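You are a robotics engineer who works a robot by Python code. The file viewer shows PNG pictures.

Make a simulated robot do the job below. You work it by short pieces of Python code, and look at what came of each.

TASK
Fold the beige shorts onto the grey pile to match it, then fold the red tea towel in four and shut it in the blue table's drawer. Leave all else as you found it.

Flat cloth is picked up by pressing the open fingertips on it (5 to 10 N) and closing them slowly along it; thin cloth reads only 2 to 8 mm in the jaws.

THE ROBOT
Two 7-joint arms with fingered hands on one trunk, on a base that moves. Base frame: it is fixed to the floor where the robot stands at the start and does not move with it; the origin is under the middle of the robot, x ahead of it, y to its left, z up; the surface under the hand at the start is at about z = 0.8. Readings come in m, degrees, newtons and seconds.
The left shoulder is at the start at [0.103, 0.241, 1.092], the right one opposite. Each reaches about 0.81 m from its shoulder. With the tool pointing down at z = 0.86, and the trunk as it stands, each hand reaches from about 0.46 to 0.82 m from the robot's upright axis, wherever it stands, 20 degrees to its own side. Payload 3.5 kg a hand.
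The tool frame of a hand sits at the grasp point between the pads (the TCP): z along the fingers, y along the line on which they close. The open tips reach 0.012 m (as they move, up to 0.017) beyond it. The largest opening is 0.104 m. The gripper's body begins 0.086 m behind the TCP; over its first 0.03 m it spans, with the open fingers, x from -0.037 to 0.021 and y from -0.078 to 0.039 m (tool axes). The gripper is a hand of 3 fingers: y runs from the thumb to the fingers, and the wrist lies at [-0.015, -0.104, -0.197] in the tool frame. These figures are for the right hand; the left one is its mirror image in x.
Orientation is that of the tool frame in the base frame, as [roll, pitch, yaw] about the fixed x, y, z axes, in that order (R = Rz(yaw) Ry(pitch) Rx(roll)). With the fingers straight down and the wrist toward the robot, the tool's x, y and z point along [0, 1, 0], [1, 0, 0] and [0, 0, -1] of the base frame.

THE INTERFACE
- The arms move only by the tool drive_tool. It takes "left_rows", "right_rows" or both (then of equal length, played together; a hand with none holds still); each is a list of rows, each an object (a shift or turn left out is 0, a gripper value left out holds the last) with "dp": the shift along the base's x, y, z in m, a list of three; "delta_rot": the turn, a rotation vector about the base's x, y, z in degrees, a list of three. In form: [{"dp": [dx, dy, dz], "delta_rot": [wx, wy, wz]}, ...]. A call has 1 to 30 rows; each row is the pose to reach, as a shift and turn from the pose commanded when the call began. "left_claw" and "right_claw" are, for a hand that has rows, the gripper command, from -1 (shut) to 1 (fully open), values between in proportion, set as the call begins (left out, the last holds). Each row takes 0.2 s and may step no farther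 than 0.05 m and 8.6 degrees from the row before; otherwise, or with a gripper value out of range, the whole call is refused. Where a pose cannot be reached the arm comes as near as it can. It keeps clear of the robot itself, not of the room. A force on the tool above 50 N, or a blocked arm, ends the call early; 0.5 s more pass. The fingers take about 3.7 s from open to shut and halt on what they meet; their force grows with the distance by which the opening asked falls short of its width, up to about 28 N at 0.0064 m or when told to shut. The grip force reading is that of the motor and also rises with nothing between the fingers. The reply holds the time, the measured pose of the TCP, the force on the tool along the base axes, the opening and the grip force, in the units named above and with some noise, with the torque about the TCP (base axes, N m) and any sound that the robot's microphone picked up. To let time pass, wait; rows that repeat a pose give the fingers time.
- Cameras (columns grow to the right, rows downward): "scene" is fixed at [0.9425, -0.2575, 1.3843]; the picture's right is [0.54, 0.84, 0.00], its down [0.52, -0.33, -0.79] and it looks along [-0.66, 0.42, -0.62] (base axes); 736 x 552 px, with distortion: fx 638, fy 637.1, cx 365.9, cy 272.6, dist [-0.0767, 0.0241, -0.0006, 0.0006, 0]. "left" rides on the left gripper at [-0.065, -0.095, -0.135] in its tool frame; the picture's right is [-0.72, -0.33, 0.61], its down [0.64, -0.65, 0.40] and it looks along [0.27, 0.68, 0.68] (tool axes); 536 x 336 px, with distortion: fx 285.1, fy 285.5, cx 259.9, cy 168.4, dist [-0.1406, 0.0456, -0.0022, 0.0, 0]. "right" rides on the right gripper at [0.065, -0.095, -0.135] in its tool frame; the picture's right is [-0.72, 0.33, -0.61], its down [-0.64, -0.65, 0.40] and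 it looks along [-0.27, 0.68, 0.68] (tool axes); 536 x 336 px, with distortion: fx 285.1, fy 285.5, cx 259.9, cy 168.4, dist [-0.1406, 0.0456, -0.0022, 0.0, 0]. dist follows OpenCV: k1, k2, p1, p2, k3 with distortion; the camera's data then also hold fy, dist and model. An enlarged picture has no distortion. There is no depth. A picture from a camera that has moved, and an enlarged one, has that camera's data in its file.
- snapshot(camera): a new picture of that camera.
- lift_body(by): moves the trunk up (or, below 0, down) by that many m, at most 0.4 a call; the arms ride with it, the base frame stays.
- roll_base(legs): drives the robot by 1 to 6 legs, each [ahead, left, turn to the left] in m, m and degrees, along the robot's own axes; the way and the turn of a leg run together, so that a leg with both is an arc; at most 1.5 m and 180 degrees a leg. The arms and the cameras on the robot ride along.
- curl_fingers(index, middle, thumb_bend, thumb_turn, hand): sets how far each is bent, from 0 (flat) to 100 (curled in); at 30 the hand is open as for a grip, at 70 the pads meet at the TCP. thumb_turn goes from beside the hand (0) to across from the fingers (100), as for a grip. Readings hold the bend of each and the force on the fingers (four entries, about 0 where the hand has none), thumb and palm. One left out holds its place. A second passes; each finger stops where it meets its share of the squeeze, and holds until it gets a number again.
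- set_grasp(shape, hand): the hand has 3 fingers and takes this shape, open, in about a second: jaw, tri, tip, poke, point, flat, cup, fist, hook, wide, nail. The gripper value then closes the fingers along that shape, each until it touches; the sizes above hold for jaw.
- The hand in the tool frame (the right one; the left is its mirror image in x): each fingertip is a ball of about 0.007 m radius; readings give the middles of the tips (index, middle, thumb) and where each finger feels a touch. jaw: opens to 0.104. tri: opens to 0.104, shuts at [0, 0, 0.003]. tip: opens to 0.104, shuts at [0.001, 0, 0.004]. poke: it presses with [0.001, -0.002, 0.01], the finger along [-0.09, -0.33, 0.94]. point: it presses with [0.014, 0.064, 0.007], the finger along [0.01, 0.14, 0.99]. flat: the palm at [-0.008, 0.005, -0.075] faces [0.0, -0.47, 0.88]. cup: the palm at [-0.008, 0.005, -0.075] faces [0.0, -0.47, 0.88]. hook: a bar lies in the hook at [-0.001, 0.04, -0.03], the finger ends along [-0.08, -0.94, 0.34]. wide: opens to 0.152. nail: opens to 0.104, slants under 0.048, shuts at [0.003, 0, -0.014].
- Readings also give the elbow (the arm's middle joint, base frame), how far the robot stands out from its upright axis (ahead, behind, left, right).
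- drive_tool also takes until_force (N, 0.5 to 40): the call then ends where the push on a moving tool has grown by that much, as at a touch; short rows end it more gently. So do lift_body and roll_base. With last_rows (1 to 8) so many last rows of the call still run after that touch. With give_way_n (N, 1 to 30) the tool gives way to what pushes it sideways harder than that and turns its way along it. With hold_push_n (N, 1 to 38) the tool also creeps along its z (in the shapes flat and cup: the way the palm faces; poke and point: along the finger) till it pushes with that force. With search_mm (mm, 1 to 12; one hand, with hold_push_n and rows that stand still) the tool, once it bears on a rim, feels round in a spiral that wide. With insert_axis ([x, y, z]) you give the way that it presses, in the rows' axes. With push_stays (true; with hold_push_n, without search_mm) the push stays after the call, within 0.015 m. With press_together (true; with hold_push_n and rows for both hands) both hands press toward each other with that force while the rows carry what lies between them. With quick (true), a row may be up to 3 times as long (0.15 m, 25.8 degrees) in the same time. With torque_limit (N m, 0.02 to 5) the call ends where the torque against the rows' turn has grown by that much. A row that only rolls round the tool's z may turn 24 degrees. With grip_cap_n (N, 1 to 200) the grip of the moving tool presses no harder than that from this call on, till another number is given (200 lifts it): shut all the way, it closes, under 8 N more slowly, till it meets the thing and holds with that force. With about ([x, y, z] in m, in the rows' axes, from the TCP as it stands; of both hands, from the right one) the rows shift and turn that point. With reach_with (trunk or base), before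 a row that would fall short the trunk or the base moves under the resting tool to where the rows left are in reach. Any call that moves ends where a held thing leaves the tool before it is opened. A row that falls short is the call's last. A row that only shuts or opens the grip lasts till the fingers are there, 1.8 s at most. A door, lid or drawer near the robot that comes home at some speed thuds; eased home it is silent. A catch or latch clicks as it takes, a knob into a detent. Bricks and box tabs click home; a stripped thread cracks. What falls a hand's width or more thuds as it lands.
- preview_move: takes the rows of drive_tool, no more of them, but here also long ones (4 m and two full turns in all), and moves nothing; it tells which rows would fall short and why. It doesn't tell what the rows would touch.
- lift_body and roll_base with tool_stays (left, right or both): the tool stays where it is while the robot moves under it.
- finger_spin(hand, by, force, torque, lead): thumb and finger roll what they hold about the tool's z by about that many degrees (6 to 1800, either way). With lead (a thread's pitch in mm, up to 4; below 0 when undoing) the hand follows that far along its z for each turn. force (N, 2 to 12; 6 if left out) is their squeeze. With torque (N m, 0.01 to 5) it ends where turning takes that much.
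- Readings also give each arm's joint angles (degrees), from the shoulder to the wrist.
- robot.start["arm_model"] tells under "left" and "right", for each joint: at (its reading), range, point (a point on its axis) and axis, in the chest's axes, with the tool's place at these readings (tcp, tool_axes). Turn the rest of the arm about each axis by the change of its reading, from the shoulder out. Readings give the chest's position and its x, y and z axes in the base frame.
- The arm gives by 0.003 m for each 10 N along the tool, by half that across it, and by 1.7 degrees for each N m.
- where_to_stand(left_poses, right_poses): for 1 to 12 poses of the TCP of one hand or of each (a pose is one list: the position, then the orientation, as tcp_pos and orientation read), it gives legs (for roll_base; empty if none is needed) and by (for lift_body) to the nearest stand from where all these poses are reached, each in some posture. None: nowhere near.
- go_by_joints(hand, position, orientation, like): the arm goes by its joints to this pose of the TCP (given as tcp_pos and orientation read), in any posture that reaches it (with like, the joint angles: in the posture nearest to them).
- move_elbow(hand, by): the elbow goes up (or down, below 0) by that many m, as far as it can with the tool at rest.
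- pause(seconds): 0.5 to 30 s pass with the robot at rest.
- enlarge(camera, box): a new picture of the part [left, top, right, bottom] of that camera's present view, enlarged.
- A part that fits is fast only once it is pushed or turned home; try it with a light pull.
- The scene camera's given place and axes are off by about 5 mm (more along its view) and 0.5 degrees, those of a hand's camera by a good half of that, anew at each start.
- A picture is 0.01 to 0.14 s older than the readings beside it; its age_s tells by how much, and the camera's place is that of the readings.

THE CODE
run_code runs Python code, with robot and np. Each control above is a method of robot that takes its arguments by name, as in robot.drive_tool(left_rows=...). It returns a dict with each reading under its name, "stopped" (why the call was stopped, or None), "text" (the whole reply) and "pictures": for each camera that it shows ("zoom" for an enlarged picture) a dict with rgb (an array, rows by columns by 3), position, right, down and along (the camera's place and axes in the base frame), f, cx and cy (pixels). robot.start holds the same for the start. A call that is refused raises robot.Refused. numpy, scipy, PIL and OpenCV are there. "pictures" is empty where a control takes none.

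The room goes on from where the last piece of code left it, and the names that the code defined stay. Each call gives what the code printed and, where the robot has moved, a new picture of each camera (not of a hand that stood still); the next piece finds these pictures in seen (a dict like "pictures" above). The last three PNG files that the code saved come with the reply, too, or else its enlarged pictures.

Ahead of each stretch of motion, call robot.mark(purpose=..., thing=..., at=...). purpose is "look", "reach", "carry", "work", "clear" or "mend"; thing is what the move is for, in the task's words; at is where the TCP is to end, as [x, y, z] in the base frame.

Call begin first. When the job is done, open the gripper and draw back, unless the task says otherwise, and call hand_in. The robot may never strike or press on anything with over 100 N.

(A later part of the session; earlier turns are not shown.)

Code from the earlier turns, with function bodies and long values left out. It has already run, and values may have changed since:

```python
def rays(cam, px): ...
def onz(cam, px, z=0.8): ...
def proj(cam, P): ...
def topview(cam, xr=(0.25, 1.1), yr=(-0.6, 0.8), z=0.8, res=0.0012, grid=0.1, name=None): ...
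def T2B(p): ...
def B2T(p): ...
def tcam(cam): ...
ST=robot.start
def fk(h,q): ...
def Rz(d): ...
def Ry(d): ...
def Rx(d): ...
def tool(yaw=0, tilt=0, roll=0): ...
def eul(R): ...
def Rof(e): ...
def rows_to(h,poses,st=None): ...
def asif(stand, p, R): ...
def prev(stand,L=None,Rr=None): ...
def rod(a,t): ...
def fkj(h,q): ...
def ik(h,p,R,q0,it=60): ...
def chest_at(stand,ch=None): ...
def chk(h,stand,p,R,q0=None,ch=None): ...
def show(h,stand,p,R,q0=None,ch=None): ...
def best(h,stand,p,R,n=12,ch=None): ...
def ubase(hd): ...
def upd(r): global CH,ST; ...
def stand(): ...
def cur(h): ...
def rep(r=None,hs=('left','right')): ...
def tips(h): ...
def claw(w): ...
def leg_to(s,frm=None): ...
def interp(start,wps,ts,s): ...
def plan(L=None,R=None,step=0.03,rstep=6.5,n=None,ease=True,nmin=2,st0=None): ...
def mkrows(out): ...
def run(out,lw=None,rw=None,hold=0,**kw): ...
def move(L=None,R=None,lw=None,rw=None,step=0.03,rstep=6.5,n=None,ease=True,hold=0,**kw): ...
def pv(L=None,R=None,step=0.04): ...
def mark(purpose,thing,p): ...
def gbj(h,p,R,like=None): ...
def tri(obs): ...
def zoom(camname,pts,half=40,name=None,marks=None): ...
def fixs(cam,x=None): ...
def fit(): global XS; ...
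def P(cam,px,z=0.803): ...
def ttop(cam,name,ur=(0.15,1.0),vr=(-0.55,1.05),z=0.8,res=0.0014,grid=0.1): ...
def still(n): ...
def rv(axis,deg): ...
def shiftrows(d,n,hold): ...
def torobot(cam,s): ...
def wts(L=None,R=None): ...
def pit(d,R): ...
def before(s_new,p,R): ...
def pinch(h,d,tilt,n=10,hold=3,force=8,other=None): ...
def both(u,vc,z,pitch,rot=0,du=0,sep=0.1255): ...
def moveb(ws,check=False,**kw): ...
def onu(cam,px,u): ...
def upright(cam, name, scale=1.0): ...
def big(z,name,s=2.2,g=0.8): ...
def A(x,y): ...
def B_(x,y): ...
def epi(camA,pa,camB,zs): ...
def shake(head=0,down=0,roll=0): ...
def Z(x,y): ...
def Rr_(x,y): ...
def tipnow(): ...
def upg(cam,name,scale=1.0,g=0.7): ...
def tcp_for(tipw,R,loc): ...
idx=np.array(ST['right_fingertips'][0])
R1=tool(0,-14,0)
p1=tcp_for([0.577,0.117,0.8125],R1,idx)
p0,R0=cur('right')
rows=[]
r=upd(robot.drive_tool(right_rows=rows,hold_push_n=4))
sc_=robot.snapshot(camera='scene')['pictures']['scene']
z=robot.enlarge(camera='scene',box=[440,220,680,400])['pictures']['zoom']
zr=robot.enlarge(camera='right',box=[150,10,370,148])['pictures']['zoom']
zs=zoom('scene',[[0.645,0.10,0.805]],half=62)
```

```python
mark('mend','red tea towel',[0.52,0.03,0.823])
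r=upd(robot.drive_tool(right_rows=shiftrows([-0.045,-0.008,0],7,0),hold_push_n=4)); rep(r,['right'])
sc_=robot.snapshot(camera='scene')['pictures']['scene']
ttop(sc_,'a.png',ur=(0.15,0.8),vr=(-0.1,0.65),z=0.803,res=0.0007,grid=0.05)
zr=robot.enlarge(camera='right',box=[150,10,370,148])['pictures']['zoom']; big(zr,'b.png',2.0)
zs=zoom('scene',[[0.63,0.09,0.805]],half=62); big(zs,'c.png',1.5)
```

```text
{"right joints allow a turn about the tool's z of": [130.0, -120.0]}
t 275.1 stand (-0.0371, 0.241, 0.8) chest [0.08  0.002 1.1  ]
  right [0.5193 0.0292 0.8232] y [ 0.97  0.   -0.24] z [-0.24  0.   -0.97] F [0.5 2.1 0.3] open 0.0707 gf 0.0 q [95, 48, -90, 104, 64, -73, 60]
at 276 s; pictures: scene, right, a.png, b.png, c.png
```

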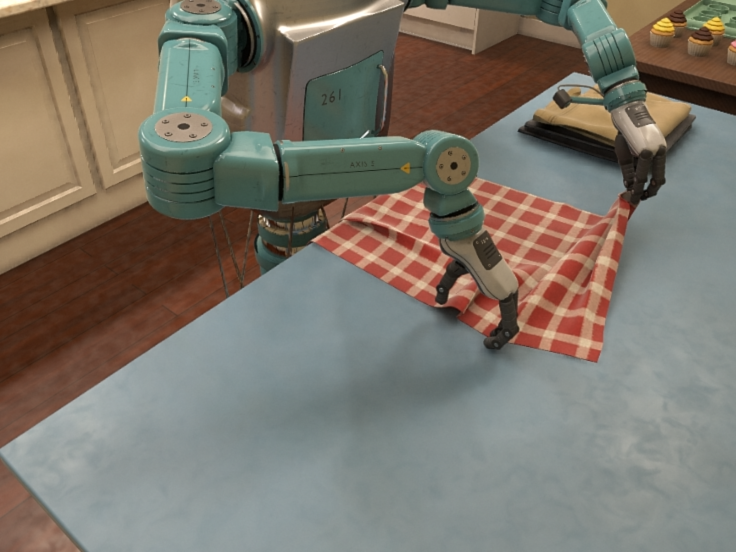

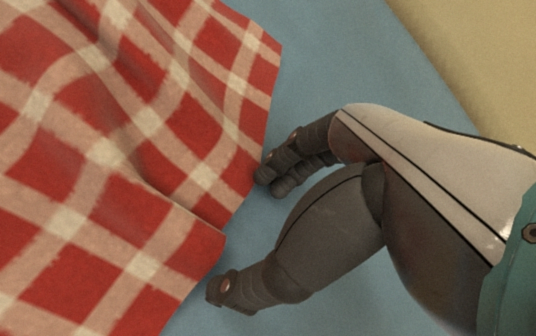

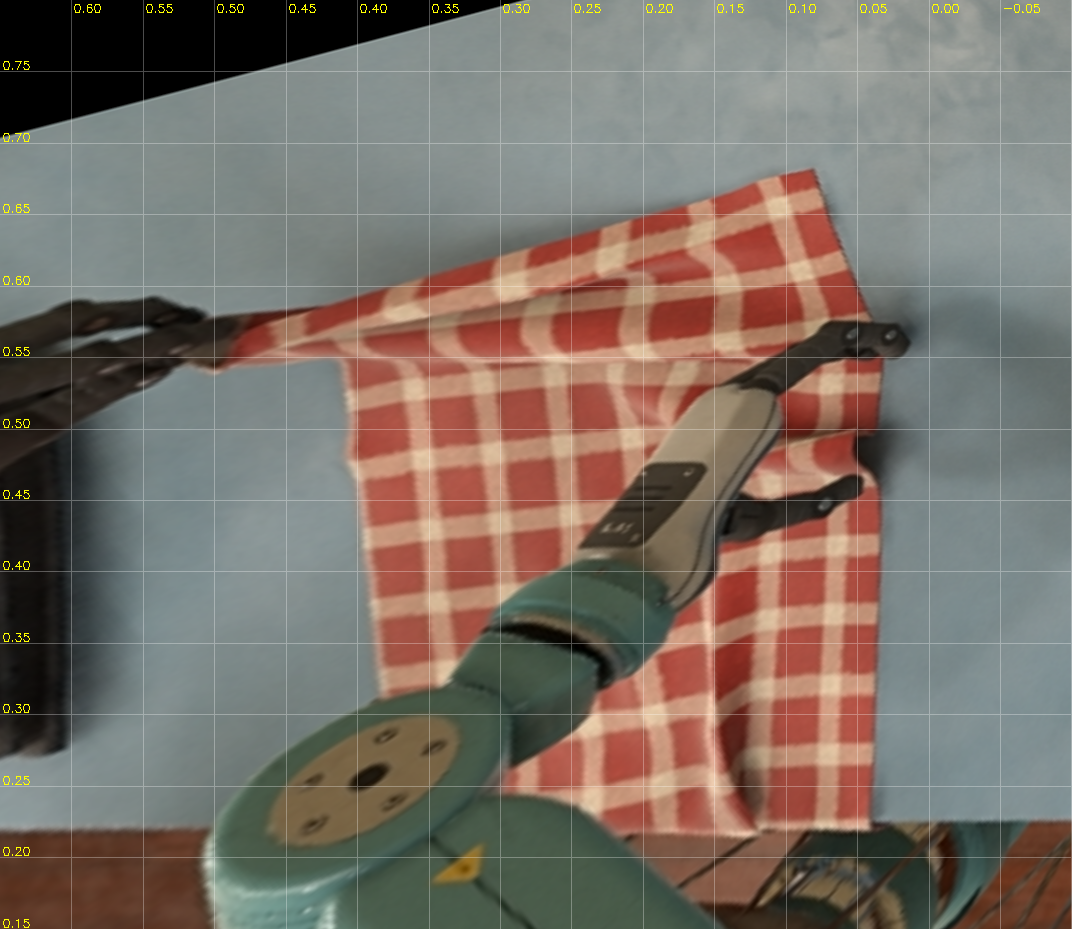

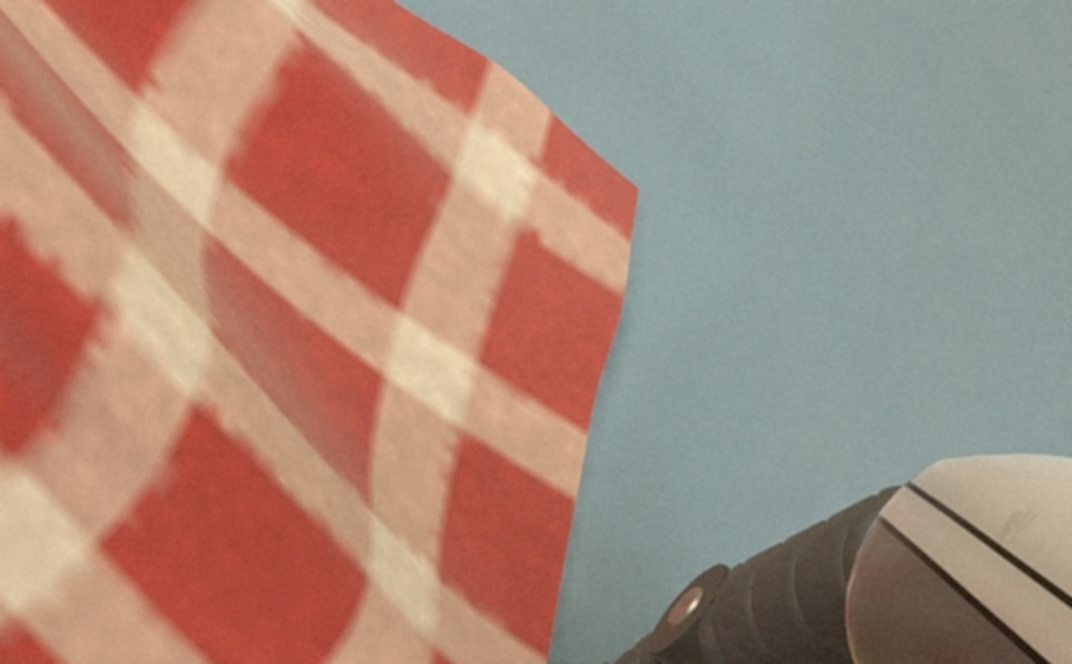

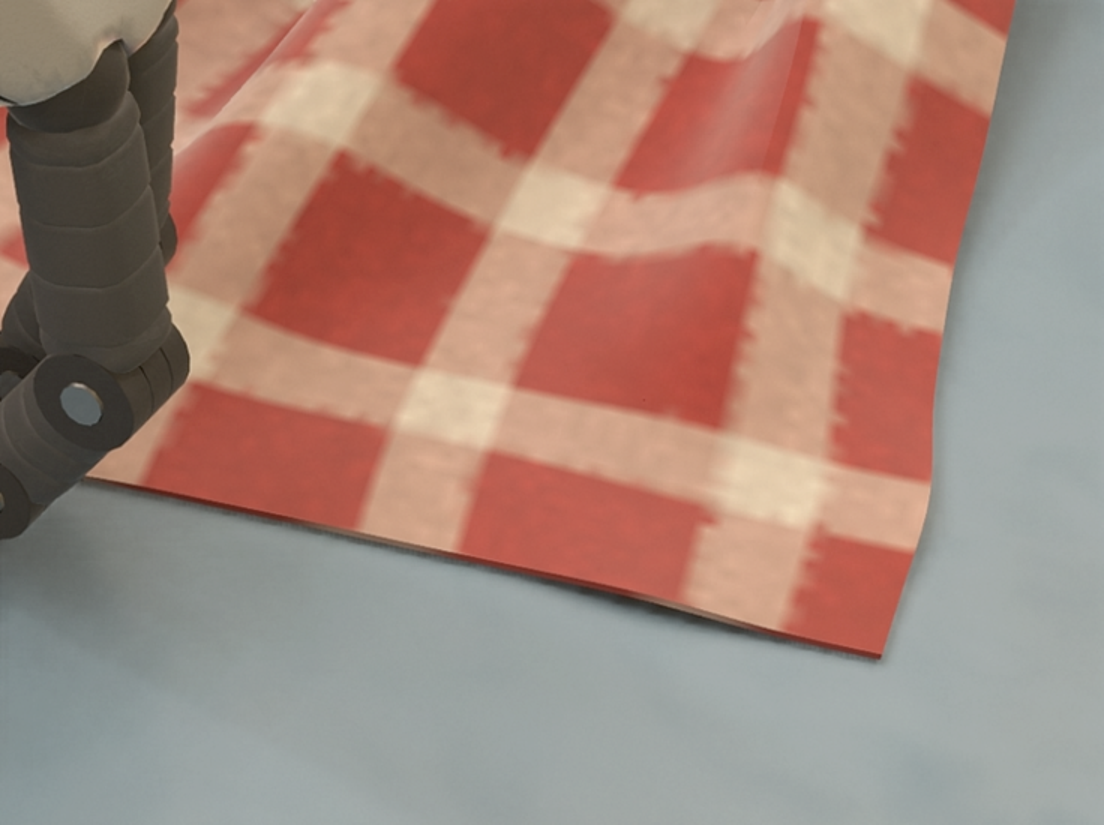

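```python
tipc,e=tri([(fixs(zs),np.array([[881,657]])/1.5),(zr,np.array([[638,189]])/2.0)]); print(tipc,e, P(zs,np.array([[881,657]])/1.5), P(zr,np.array([[638,189]])/2.0))
tipc=np.array([0.682,0.081]); dg=np.array([np.cos(np.radians(-26)),np.sin(np.radians(-26))])
g=tipc-0.046*dg; Rg=tool(-26,1.5); print(g)
mark('reach','red tea towel',[g[0],g[1],0.817])
p0,R0=cur('right'); pl,Rl=cur('left')
r=move(R=[(p0+[0.005,0,0.035],tool(-3,-10)),([g[0]-0.015,g[1]-0.01,0.862],tool(-22,0)),([g[0],g[1],0.826],Rg)],
       L=[(pl,Rl),([0.615,0.365,0.872],Rl),([0.62,0.36,0.87],Rl)],rw=0.048,step=0.022)
rep(r); print(tips('right'))
z=zoom('scene',[[0.65,0.10,0.805]],half=62,marks=[[t[0],t[1],0.803] for t in tips('right')],name='a.png')
z=zoom('right',[[0.65,0.10,0.805]],half=80,marks=[[t[0],t[1],0.803] for t in tips('right')],name='b.png')
```

```text
[0.6828 0.0826 0.8018] [0.0, 0.0] [[0.6831 0.0814 0.803 ]] [[0.6813 0.0827 0.803 ]]
[0.6407 0.1012]
{"left joints allow a turn about the tool's z of": [80.0, -140.0], "right joints allow a turn about the tool's z of": [50.0, -110.0]}
t 278.6 stand (-0.0371, 0.241, 0.8) chest [0.081 0.002 1.1  ]
  left [0.6198 0.3599 0.8699] y [ 0.8  -0.56  0.2 ] z [ 0.23 -0.02 -0.97] F [-0.2  0.3  0.9] open 0.0 gf 27.6 q [95, 37, -88, 92, 54, -45, 31]
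  right [0.6401 0.1018 0.8256] y [ 0.9  -0.44  0.02] z [ 0.02 -0.01 -1.  ] F [ 0.2  0.2 -0.2] open 0.0481 gf 0.2 q [95, 21, -91, 75, 45, -80, 87]
[[0.6704 0.0937 0.8222]
 [0.6638 0.0783 0.8221]
 [0.6112 0.1162 0.8214]]
at 279 s; pictures: scene, right, left, a.png, b.png
```

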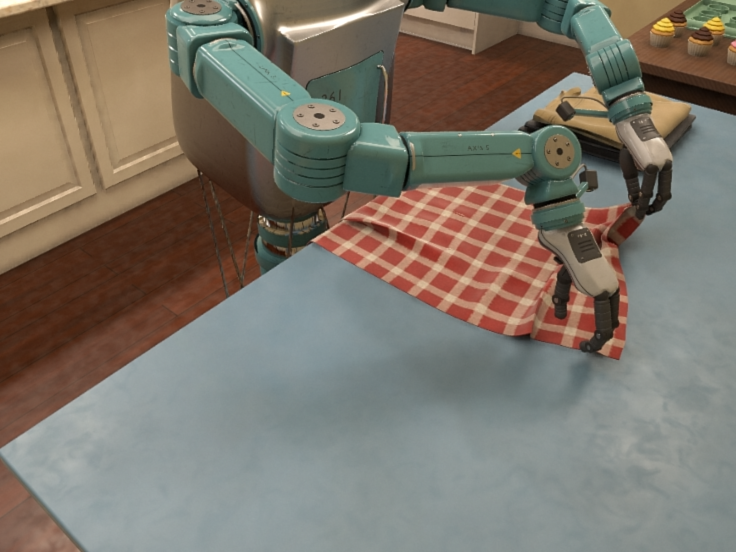

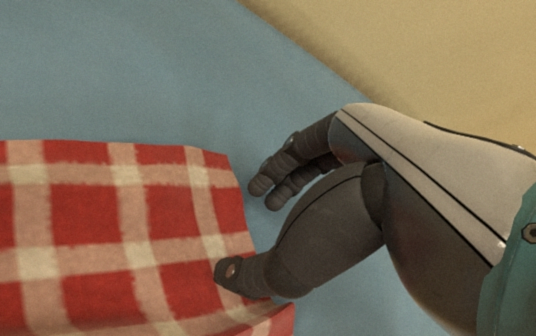

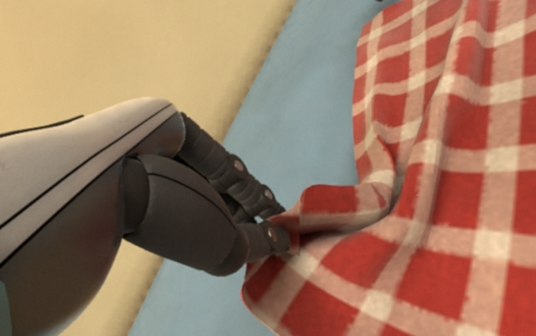

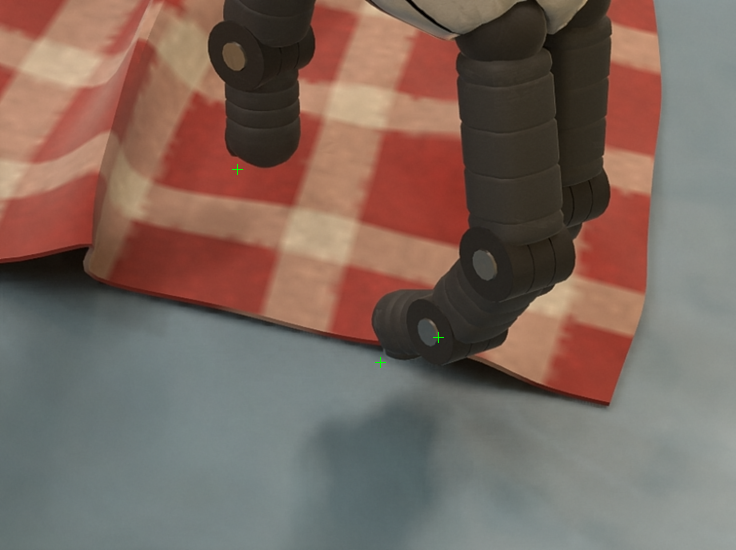

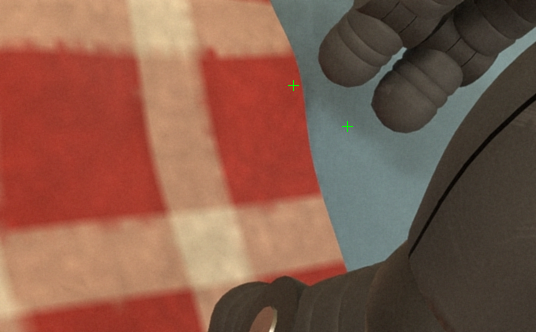

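```python
zs=zoom('scene',[[0.65,0.10,0.805]],half=62)
print(P(zs,np.array([[608,404],[643,310],[657,130],[340,337],[100,280]]),0.803))
cr=robot.snapshot(camera='right')['pictures']['right']
print(P(cr,np.array([[227,155],[185,146],[120,143],[250,235]]),0.803))
ttop(cr,'b.png',ur=(0.55,0.80),vr=(0.0,0.30),z=0.803,res=0.0004,grid=0.05)
```

```text
[[0.7027 0.1038 0.803 ]
 [0.6972 0.1371 0.803 ]
 [0.676  0.1984 0.803 ]
 [0.6486 0.0852 0.803 ]
 [0.5988 0.0671 0.803 ]]
[[0.7023 0.1055 0.803 ]
 [0.6967 0.1401 0.803 ]
 [0.6821 0.1818 0.803 ]
 [0.643  0.0848 0.803 ]]
at 279 s; pictures: b.png
```

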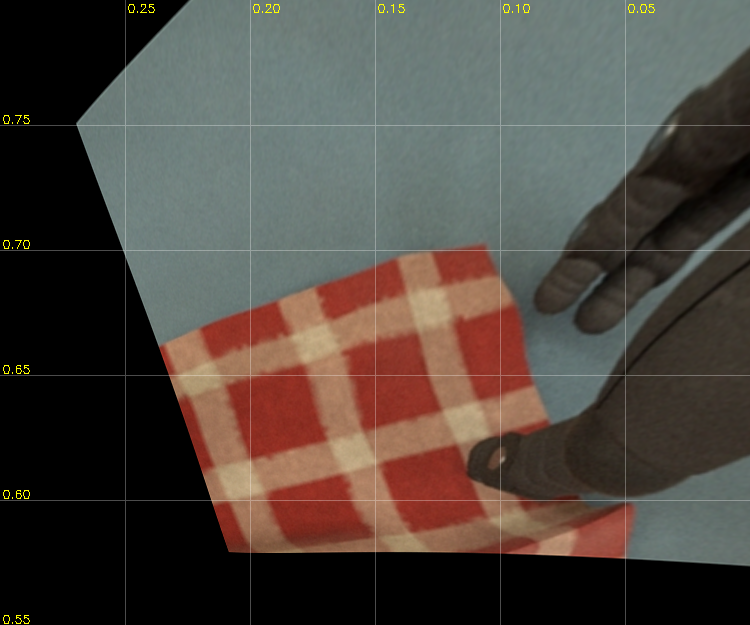

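```python
Rg=tool(-27,1.5); g=[0.6615,0.128]
mark('reach','red tea towel',[g[0],g[1],0.813])
r=move(R=[([0.655,0.12,0.829],Rg),([g[0],g[1],0.824],Rg),([g[0],g[1],0.816],Rg)],step=0.012,ease=False)
r=upd(robot.drive_tool(right_rows=still(6),hold_push_n=7.5)); rep(r,['right']); print(tips('right'))
z=zoom('scene',[[0.67,0.12,0.805]],half=62,name='a.png')
r=upd(robot.drive_tool(right_rows=still(11),right_claw=-1,hold_push_n=7.5)); rep(r,['right']); t=tips('right'); print(t,np.linalg.norm(t[:2]-t[2],axis=1))
z=zoom('scene',[[0.67,0.12,0.805]],half=62,name='b.png')
z=zoom('right',[[0.66,0.13,0.815]],half=90,name='c.png')
```

```text
{'left_mean force': [-0.53, -0.25, 0.72], 'right_mean force': [-0.35, -0.23, 5.91], "right joints allow a turn about the tool's z of": [30.0, -100.0]}
t 281.4 stand (-0.0371, 0.241, 0.8) chest [0.08  0.002 1.1  ]
  right [0.6619 0.1283 0.8135] y [ 0.89 -0.45  0.02] z [ 0.02 -0.01 -1.  ] F [-0.2  0.1  7.2] open 0.0477 gf 0.2 q [94, 13, -92, 63, 45, -76, 85]
[[0.6922 0.1199 0.8103]
 [0.6854 0.1045 0.8101]
 [0.6332 0.1431 0.8091]]
{'left_mean force': [-0.47, -0.39, 0.87], 'right_mean force': [-0.86, 0.96, 7.19], "right joints allow a turn about the tool's z of": [30.0, -100.0]}
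t 286.5 stand (-0.0371, 0.241, 0.8) chest [0.08  0.002 1.1  ]
  right [0.6622 0.1287 0.8128] y [ 0.89 -0.45  0.03] z [ 0.03 -0.01 -1.  ] F [-0.3  0.4  6.9] open 0.0 gf 28.0 q [94, 13, -92, 63, 45, -77, 86]
[[0.6628 0.1351 0.8097]
 [0.6564 0.1189 0.8092]
 [0.6572 0.1283 0.8098]] [0.0089 0.0094]
at 287 s; pictures: scene, right, a.png, b.png, c.png
```

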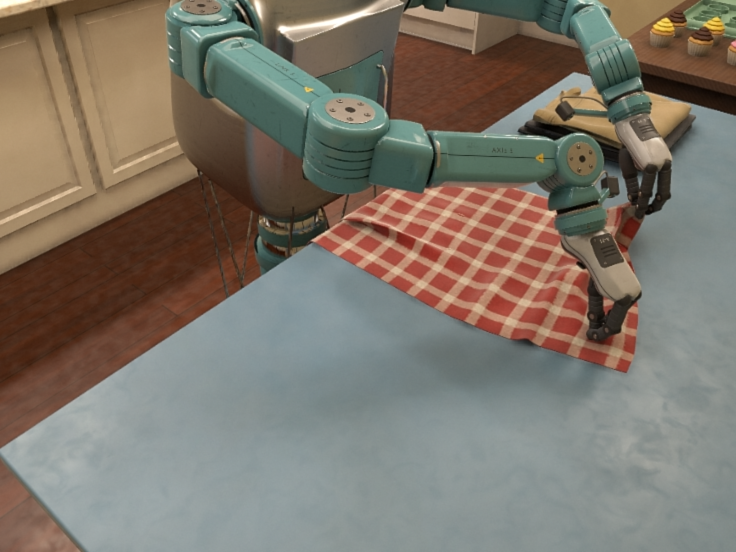

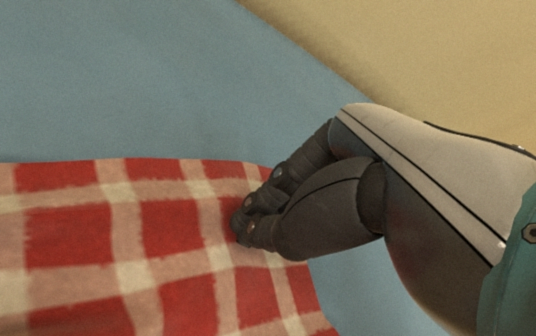

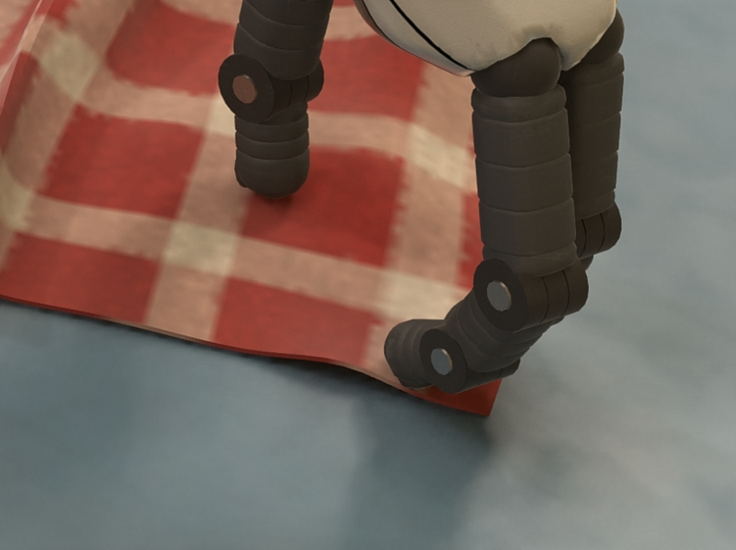

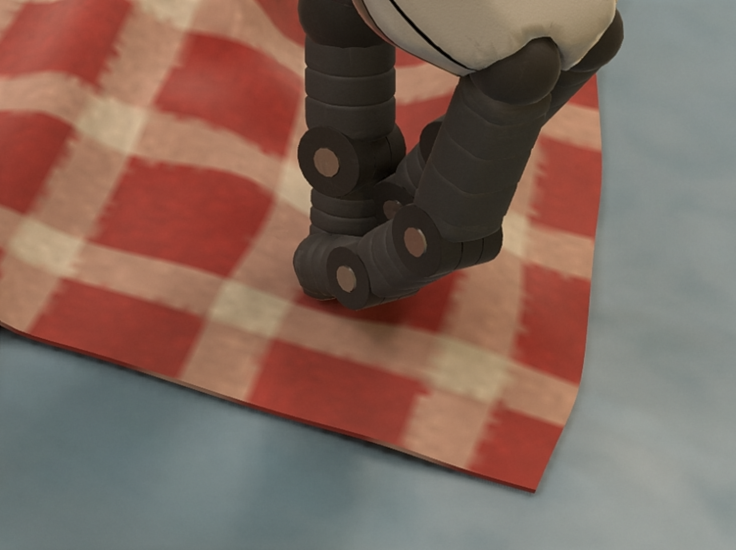

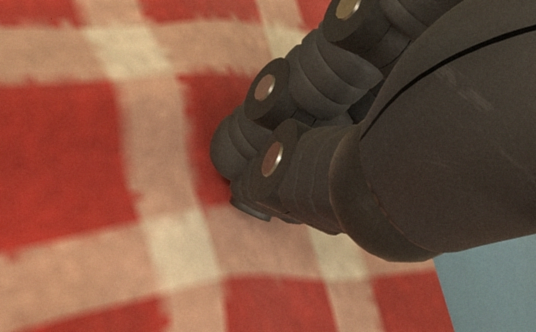

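```python
for k,v in ST.items():
    if k.startswith('right') : print(k,v)
print(ST['text'][:3000])
```

```text
right_tcp_pos [0.5889, 0.3291, 0.8128]
right_orientation [178.2, -0.2, 81.2]
right_force [-0.4, 0.3, 6.9]
right_moment [-0.13, 0.07, -0.03]
right_opening 0.0
right_grasp_force 28.0
right_shape jaw
right_bend [71.0, 72.0, 70.0, 100.0]
right_finger forces [0.0, 0.1, 0.0, 0.0, 0.0, 0.0]
right_fingertips [[0.006, -0.0025, 0.003], [-0.0114, -0.0009, 0.0035], [-0.0027, -0.0044, 0.0029]]
right_joint angles [93.8, 12.9, -91.8, 62.9, 44.6, -76.6, 85.6]
right_elbow [0.354, 0.082, 1.046]
right joints allow a turn about the tool's z of [30.0, -100.0]
right_mean force [-0.86, 0.96, 7.19]
right_touch [None, None, [0.004, -0.0253, 0.0121]]
t: 286.5
left_tcp_pos: [0.4754, 0.5354, 0.8698]
left_orientation: [168.2, -6.8, 74.5]
left_force: [-0.2, -0.4, 0.6]
left_mean force: [-0.47, -0.39, 0.87]
left_moment: [0.07, 0.04, 0.07]
left_opening: 0.0
left_grasp_force: 28.1
left_shape: jaw
left_bend: [71.0, 72.0, 68.0, 100.0]
left_finger forces: [0.1, 0.0, 0.0, 0.0, 0.0, 0.1]
left_fingertips: [[-0.0062, 0.0024, 0.004], [0.0109, -0.002, 0.0034], [-0.0007, -0.0107, 0.0028]]
left_joint angles: [94.8, 36.9, -88.1, 92.3, 54.3, -45.1, 30.9]
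left_elbow: [0.097, 0.711, 1.059]
right_tcp_pos: [0.5889, 0.3291, 0.8128]
right_orientation: [178.2, -0.2, 81.2]
right_force: [-0.4, 0.3, 6.9]
right_mean force: [-0.86, 0.96, 7.19]
right_moment: [-0.13, 0.07, -0.03]
right_opening: 0.0
right_grasp_force: 28.0
right_shape: jaw
right_bend: [71.0, 72.0, 70.0, 100.0]
right_finger forces: [0.0, 0.1, 0.0, 0.0, 0.0, 0.0]
right_fingertips: [[0.006, -0.0025, 0.003], [-0.0114, -0.0009, 0.0035], [-0.0027, -0.0044, 0.0029]]
right_joint angles: [93.8, 12.9, -91.8, 62.9, 44.6, -76.6, 85.6]
right_elbow: [0.354, 0.082, 1.046]
right joints allow a turn about the tool's z of: [30.0, -100.0]
trunk travel left (down, up): [-0.194, 0.56]
robot x, y, heading: [-0.1105, 0.2174, 19.0]
stands out: [0.74, 0.24, 0.46, 0.35]
chest position: [-0.0355, 0.2453, 1.1003]
chest axes: [[0.9219, 0.314, -0.2269], [-0.3225, 0.9466, -0.0001], [0.2147, 0.0733, 0.9739]]
at 287 s; pictures: none, as the robot has not moved
```

```python
M0=np.array(ST['right_moment'])
print(P(z,np.array([[0,0]])) if False else '')
zs=zoom('scene',[[0.67,0.12,0.805]],half=62)
tp=P(zs,np.array([[535,491],[578,385],[600,150],[200,390]]),0.803); print(tp)
dg=np.array([np.cos(np.radians(-29)),np.sin(np.radians(-29))])
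g=tp[0,:2]-0.05*dg+[0.001,0.002]; Rg=tool(-28,0.2); print(g)
mark('mend','red tea towel',[g[0],g[1],0.813])
p0,R0=cur('right')
pv(R=[([g[0],g[1],0.82],Rg)])
r=move(R=[(p0+[0,0,0.011],Rg)],n=2,ease=False)
r=move(R=[([g[0],g[1],0.823],Rg)],rw=0.054,n=6,hold=3)
rep(r,['right']); print(tips('right'),ST['right_moment'])
z=zoom('scene',[[0.68,0.11,0.805]],half=62,marks=[[t[0],t[1],0.803] for t in tips('right')],name='a.png')
z=zoom('right',[[0.68,0.11,0.805]],half=80,marks=[[t[0],t[1],0.803] for t in tips('right')],name='b.png')
```

```text
[[0.7194 0.0882 0.803 ]
 [0.7144 0.1252 0.803 ]
 [0.6887 0.2051 0.803 ]
 [0.6507 0.0698 0.803 ]]
[0.6767 0.1144]
3 every row is in reach
{'left_mean force': [-0.52, -0.46, 0.97], 'right_mean force': [-0.18, 0.41, -0.22], "right joints allow a turn about the tool's z of": [30.0, -90.0]}
t 289.3 stand (-0.0371, 0.241, 0.8) chest [0.081 0.002 1.1  ]
  right [0.6779 0.1143 0.8234] y [ 0.88 -0.47  0.01] z [ 0. -0. -1.] F [-0.   0.5 -0.1] open 0.0514 gf 0.0 q [95, 12, -90, 56, 47, -76, 81]
[[0.7114 0.1032 0.8197]
 [0.7021 0.0883 0.8198]
 [0.6473 0.1309 0.8206]] [-0.1, -0.06, -0.06]
at 289 s; pictures: scene, right, a.png, b.png
```

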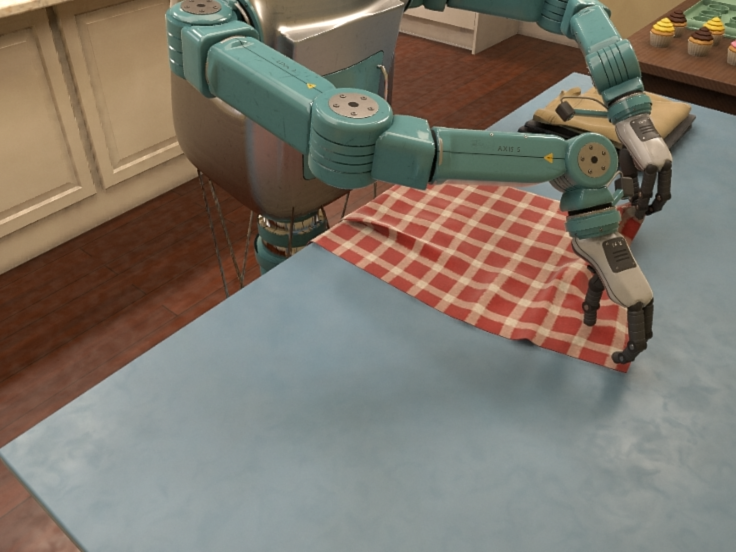

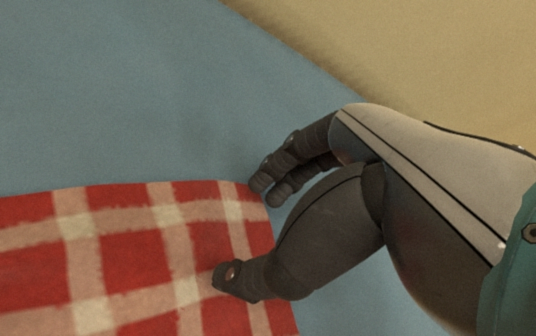

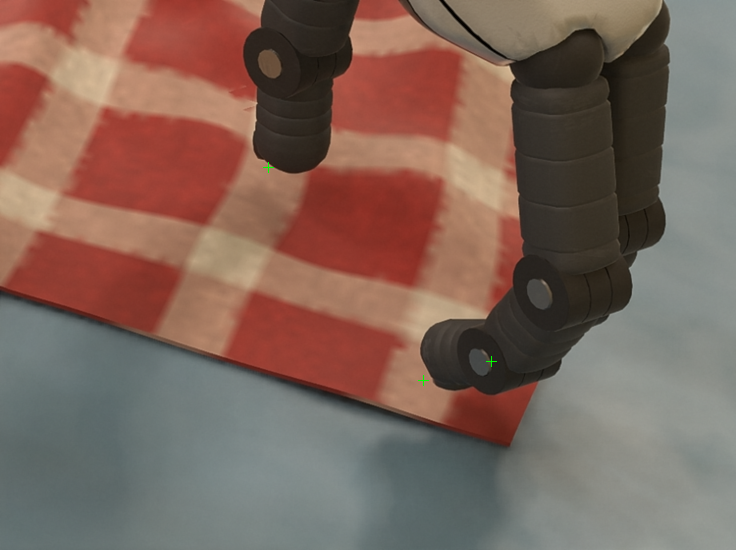

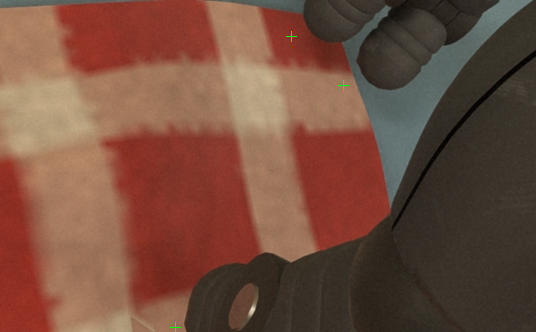

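```python
M0=np.array(ST['right_moment']); F0=np.array(ST['right_force'])
r=move(R=[([0.675,0.1158,0.816],Rg)],n=2,ease=False)
r=upd(robot.drive_tool(right_rows=still(6),hold_push_n=7.5)); rep(r,['right']); print(tips('right'))
def cop(h,M0,F0):
    p,R=cur(h); F=B2T(np.array(ST[h+'_force'])-F0); M=B2T(np.array(ST[h+'_moment'])-M0)
    c=np.array([-M[1]+(-0.012)*F[0],M[0]+(-0.012)*F[1],0])/F[2]
    return F,M,c@R[:,1],c@R[:,0]
print(cop('right',M0,F0),ST['right_touch'],ST['right_finger forces'])
```

```text
{'left_mean force': [-0.6, -0.22, 0.97], 'right_mean force': [-0.39, 0.09, 5.71], "right joints allow a turn about the tool's z of": [30.0, -90.0]}
t 291.9 stand (-0.0371, 0.241, 0.8) chest [0.08  0.002 1.1  ]
  right [0.675  0.1159 0.8131] y [ 0.88 -0.47  0.  ] z [ 0. -0. -1.] F [-0.7  0.3  6.9] open 0.054 gf 0.0 q [94, 12, -90, 56, 46, -75, 81]
[[0.7084 0.1049 0.8093]
 [0.6992 0.09   0.8094]
 [0.6443 0.1324 0.8104]]
(array([-0.6949, -0.1926,  7.    ]), array([-0.0439, -0.1014,  0.05  ]), np.float64(0.016617390071541813), np.float64(0.00217579515812868)) [None, None, [0.004, -0.0253, 0.0121]] [0.1, 0.0, 0.0, 0.0, 0.0, 0.0]
at 292 s; pictures: scene, right
```

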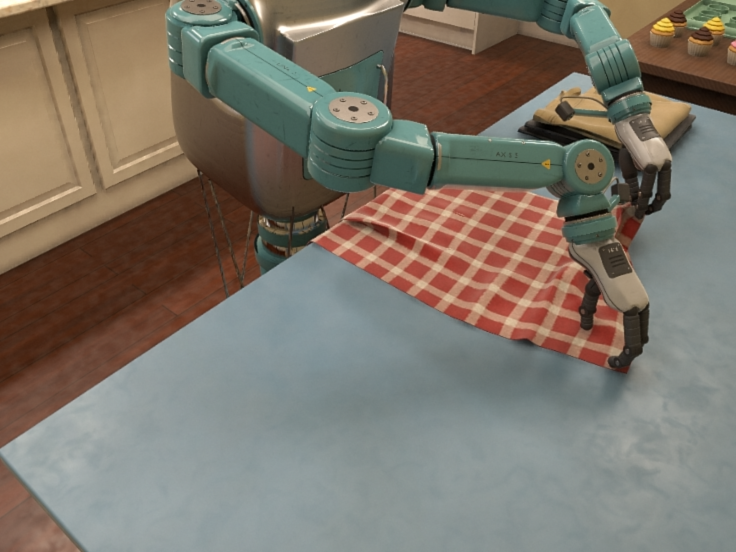

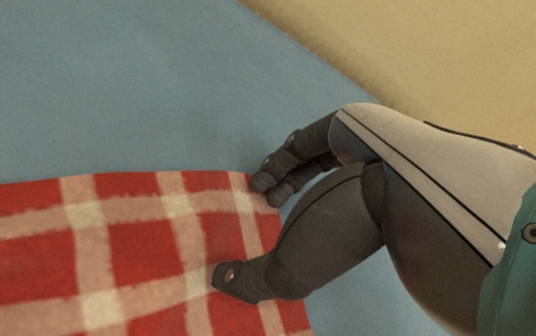

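```python
p,R=cur('right'); ax=np.cross(R[:,1],[0,0,1.]); ax/=np.linalg.norm(ax)
rows=[{'dp':[0,0,0],'delta_rot':T2B(ax*0.25).tolist()}]*12
r=upd(robot.drive_tool(right_rows=rows,right_claw=-1,hold_push_n=8)); rep(r,['right']); t=tips('right'); print(t,np.linalg.norm(t[:2]-t[2],axis=1),ST['right_bend'])
z=zoom('scene',[[0.68,0.11,0.805]],half=62,name='b.png')
z=zoom('right',[[0.675,0.116,0.815]],half=90,name='c.png')
```

```text
{'left_mean force': [-0.64, -0.18, 1.01], 'right_mean force': [0.34, 0.49, 8.15], "right joints allow a turn about the tool's z of": [30.0, -90.0]}
t 294.8 stand (-0.0371, 0.241, 0.8) chest [0.08  0.002 1.1  ]
  right [0.6746 0.1166 0.8136] y [ 0.88 -0.47  0.  ] z [ 0.  0. -1.] F [1.  0.8 8. ] open 0.0 gf 27.7 q [94, 12, -90, 56, 46, -75, 81]
[[0.6799 0.1224 0.81  ]
 [0.6693 0.1064 0.8097]
 [0.6668 0.12   0.8102]] [0.0134 0.0139] [70.0, 71.0, 70.0, 100.0]
at 295 s; pictures: scene, right, b.png, c.png
```

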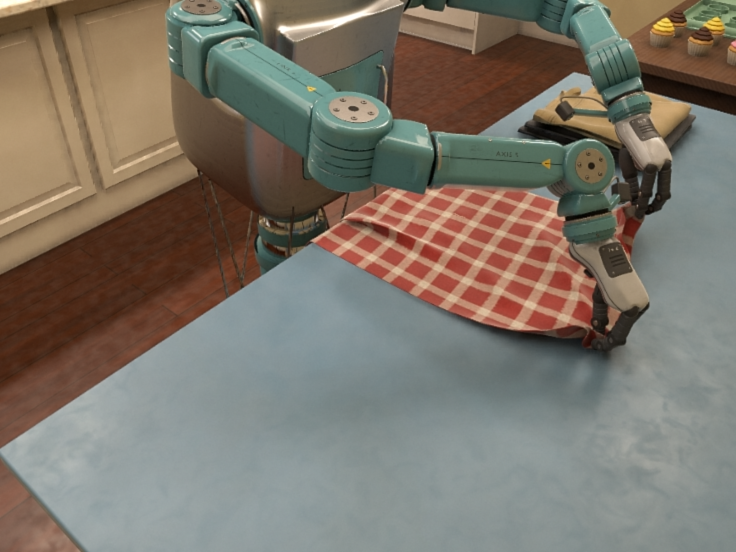

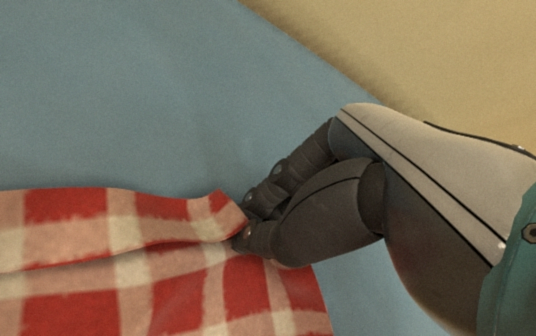

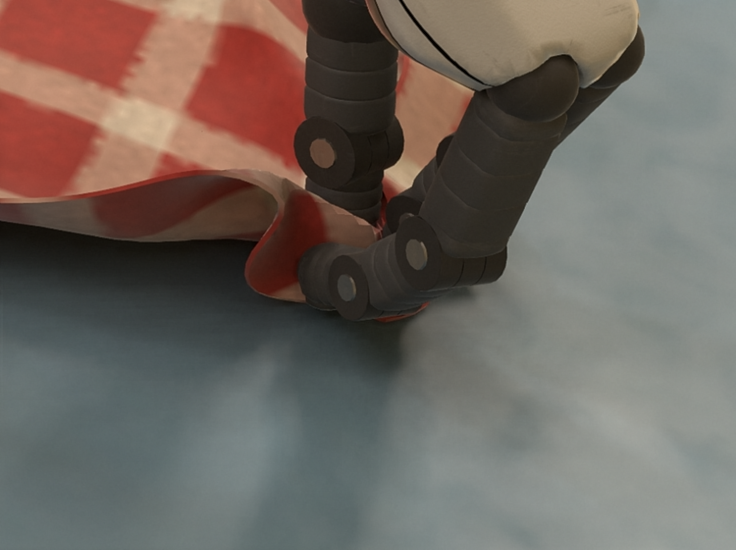

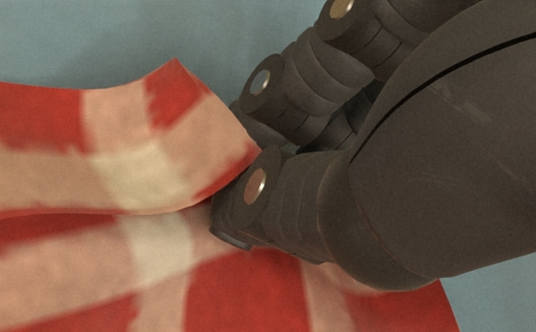

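```python
mark('work','red tea towel',[0.77,0.09,0.86])
p0,R0=cur('right'); pl,Rl=cur('left')
r=move(R=[(p0+[0.002,-0.004,0.022],pit(4,tool(-24))),([0.69,0.088,0.86],pit(18,tool(-12)))],
       L=[([0.645,0.356,0.868],pit(13,tool(-35,2))),([0.695,0.352,0.86],pit(15,tool(-35,2)))],step=0.018)
rep(r)
r=upd(robot.roll_base(legs=[leg_to((0.03,0.241,0.8))])); rep(r)
sc_=robot.snapshot(camera='scene')['pictures']['scene']
ttop(sc_,'a.png',ur=(0.15,0.85),vr=(-0.1,0.65),z=0.803,res=0.0007,grid=0.05)
```

```text
{"left joints allow a turn about the tool's z of": [0.0, -100.0], "right joints allow a turn about the tool's z of": [70.0, -40.0]}
t 297.0 stand (-0.0371, 0.241, 0.8) chest [0.081 0.002 1.1  ]
  left [0.6953 0.3518 0.8595] y [ 0.78 -0.57  0.24] z [ 0.28 -0.02 -0.96] F [-0.7 -0.4  1.2] open 0.0 gf 27.9 q [94, 25, -87, 68, 63, -36, 14]
  right [0.6898 0.0872 0.8553] y [ 0.93 -0.21  0.3 ] z [ 0.31 -0.01 -0.95] F [ 0.2 -0.4 -0.4] open 0.0 gf 27.7 q [94, 28, -92, 81, 29, -64, 84]
t 298.4 stand (0.0314, 0.2455, 0.7) chest [ 0.081 -0.003  1.1  ]
  left [0.764  0.3514 0.8592] y [ 0.78 -0.57  0.24] z [ 0.28 -0.02 -0.96] F [-0.7 -0.3  0.8] open 0.0 gf 28.4 q [94, 25, -87, 68, 63, -36, 14]
  right [0.7584 0.0871 0.8545] y [ 0.93 -0.21  0.3 ] z [ 0.31 -0.01 -0.95] F [ 0.7 -0.   0.2] open 0.0 gf 27.8 q [94, 28, -92, 81, 29, -64, 84]
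at 299 s; pictures: scene, right, left, a.png
```

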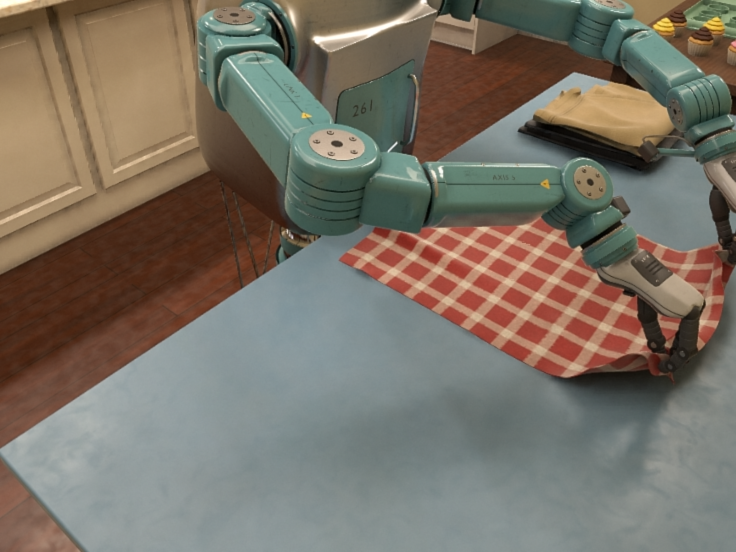

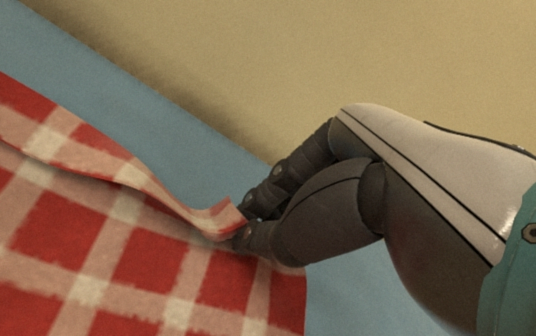

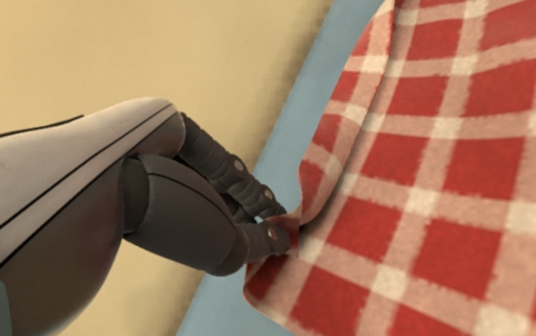

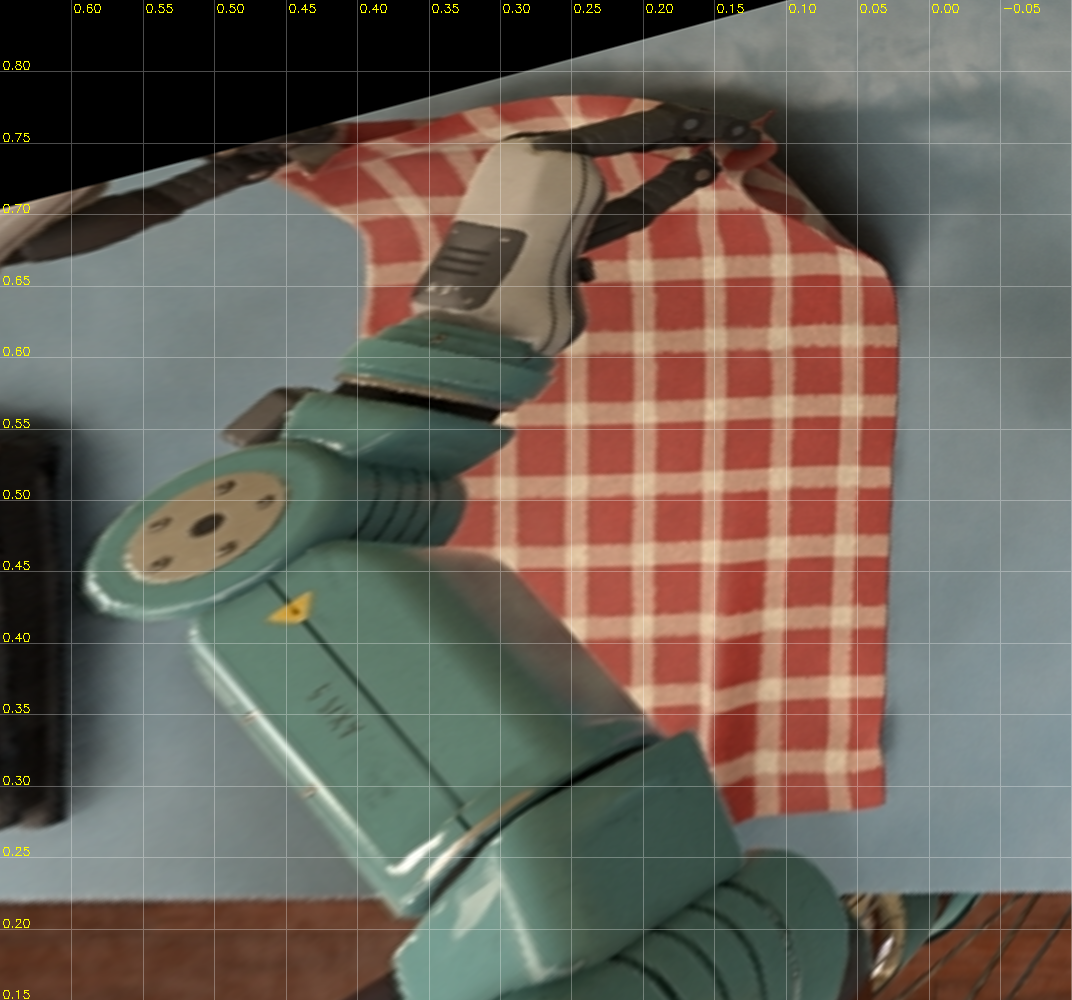

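```python
qL=np.array(ST['left_joint angles']); qR=np.array(ST['right_joint angles'])
s1=(-0.2,0.245,0.5)
qL=show('left',stand(),[0.70,0.35,0.955],pit(15,tool(-35,2)),qL); qR=show('right',stand(),[0.695,0.085,0.955],pit(28,tool(15)),qR)
qL=show('left',s1,[0.335,0.345,0.825],pit(8,tool(-40,2)),qL); qR=show('right',s1,[0.34,0.084,0.836],tool(42,40),qR)
qR=show('right',s1,[0.28,0.025,0.822],tool(42,5),qR)
mark('work','red tea towel',[0.34,0.085,0.836])
r=move(L=[([0.745,0.351,0.92],pit(15,tool(-35,2))),([0.69,0.35,0.955],pit(15,tool(-35,2)))],
       R=[([0.74,0.086,0.917],pit(23,tool(0))),([0.685,0.085,0.953],pit(28,tool(15)))],step=0.025)
r=upd(robot.roll_base(legs=[leg_to((-0.2,0.245,0.7))])); rep(r)
sc_=robot.snapshot(camera='scene')['pictures']['scene']
ttop(sc_,'a.png',ur=(0.15,0.85),vr=(-0.1,0.65),z=0.803,res=0.0007,grid=0.05)
```

```text
l (0.0314, 0.2455, 0.7) [0.7  0.35 0.96] err 0.000 mg 52 [ 97.  35. -76.  92.  58. -55.  23.] elb [0.39 0.64 1.07] wr [0.57 0.43 1.12]
r (0.0314, 0.2455, 0.7) [0.7  0.08 0.96] err 0.000 mg 35 [ 93.  46. -80. 109.  28. -60.  59.] elb [ 0.36 -0.19  1.06] wr [0.52 0.04 1.08]
l (-0.2, 0.245, 0.5) [0.34 0.34 0.82] err 0.000 mg 27 [ 76.  45. -76. 117.  42. -57.  35.] elb [0.11 0.68 1.  ] wr [0.23 0.43 1.01]
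r (-0.2, 0.245, 0.5) [0.34 0.08 0.84] err 0.000 mg 26 [ 50.  65. -64. 118. -11.  -9.  74.] elb [ 0.   -0.26  0.98] wr [ 0.2  -0.07  0.92]
r (-0.2, 0.245, 0.5) [0.28 0.02 0.82] err 0.000 mg 19 [ 85.  72. -88. 125.  64. -40.  20.] elb [ 0.02 -0.27  1.06] wr [ 0.2  -0.07  1.01]
t 302.7 stand (-0.198, 0.2431, 0.8) chest [ 0.079 -0.001  1.1  ]
  left [0.4589 0.3521 0.9557] y [ 0.79 -0.57  0.24] z [ 0.28 -0.02 -0.96] F [-0.4 -0.6  0.4] open 0.0 gf 28.4 q [102, 37, -84, 94, 60, -52, 29]
  right [0.455  0.0869 0.9536] y [0.85 0.26 0.46] z [ 0.47  0.   -0.88] F [ 1.  -0.4  0.7] open 0.0 gf 28.1 q [103, 47, -93, 111, 28, -58, 68]
at 303 s; pictures: scene, right, left, a.png
```

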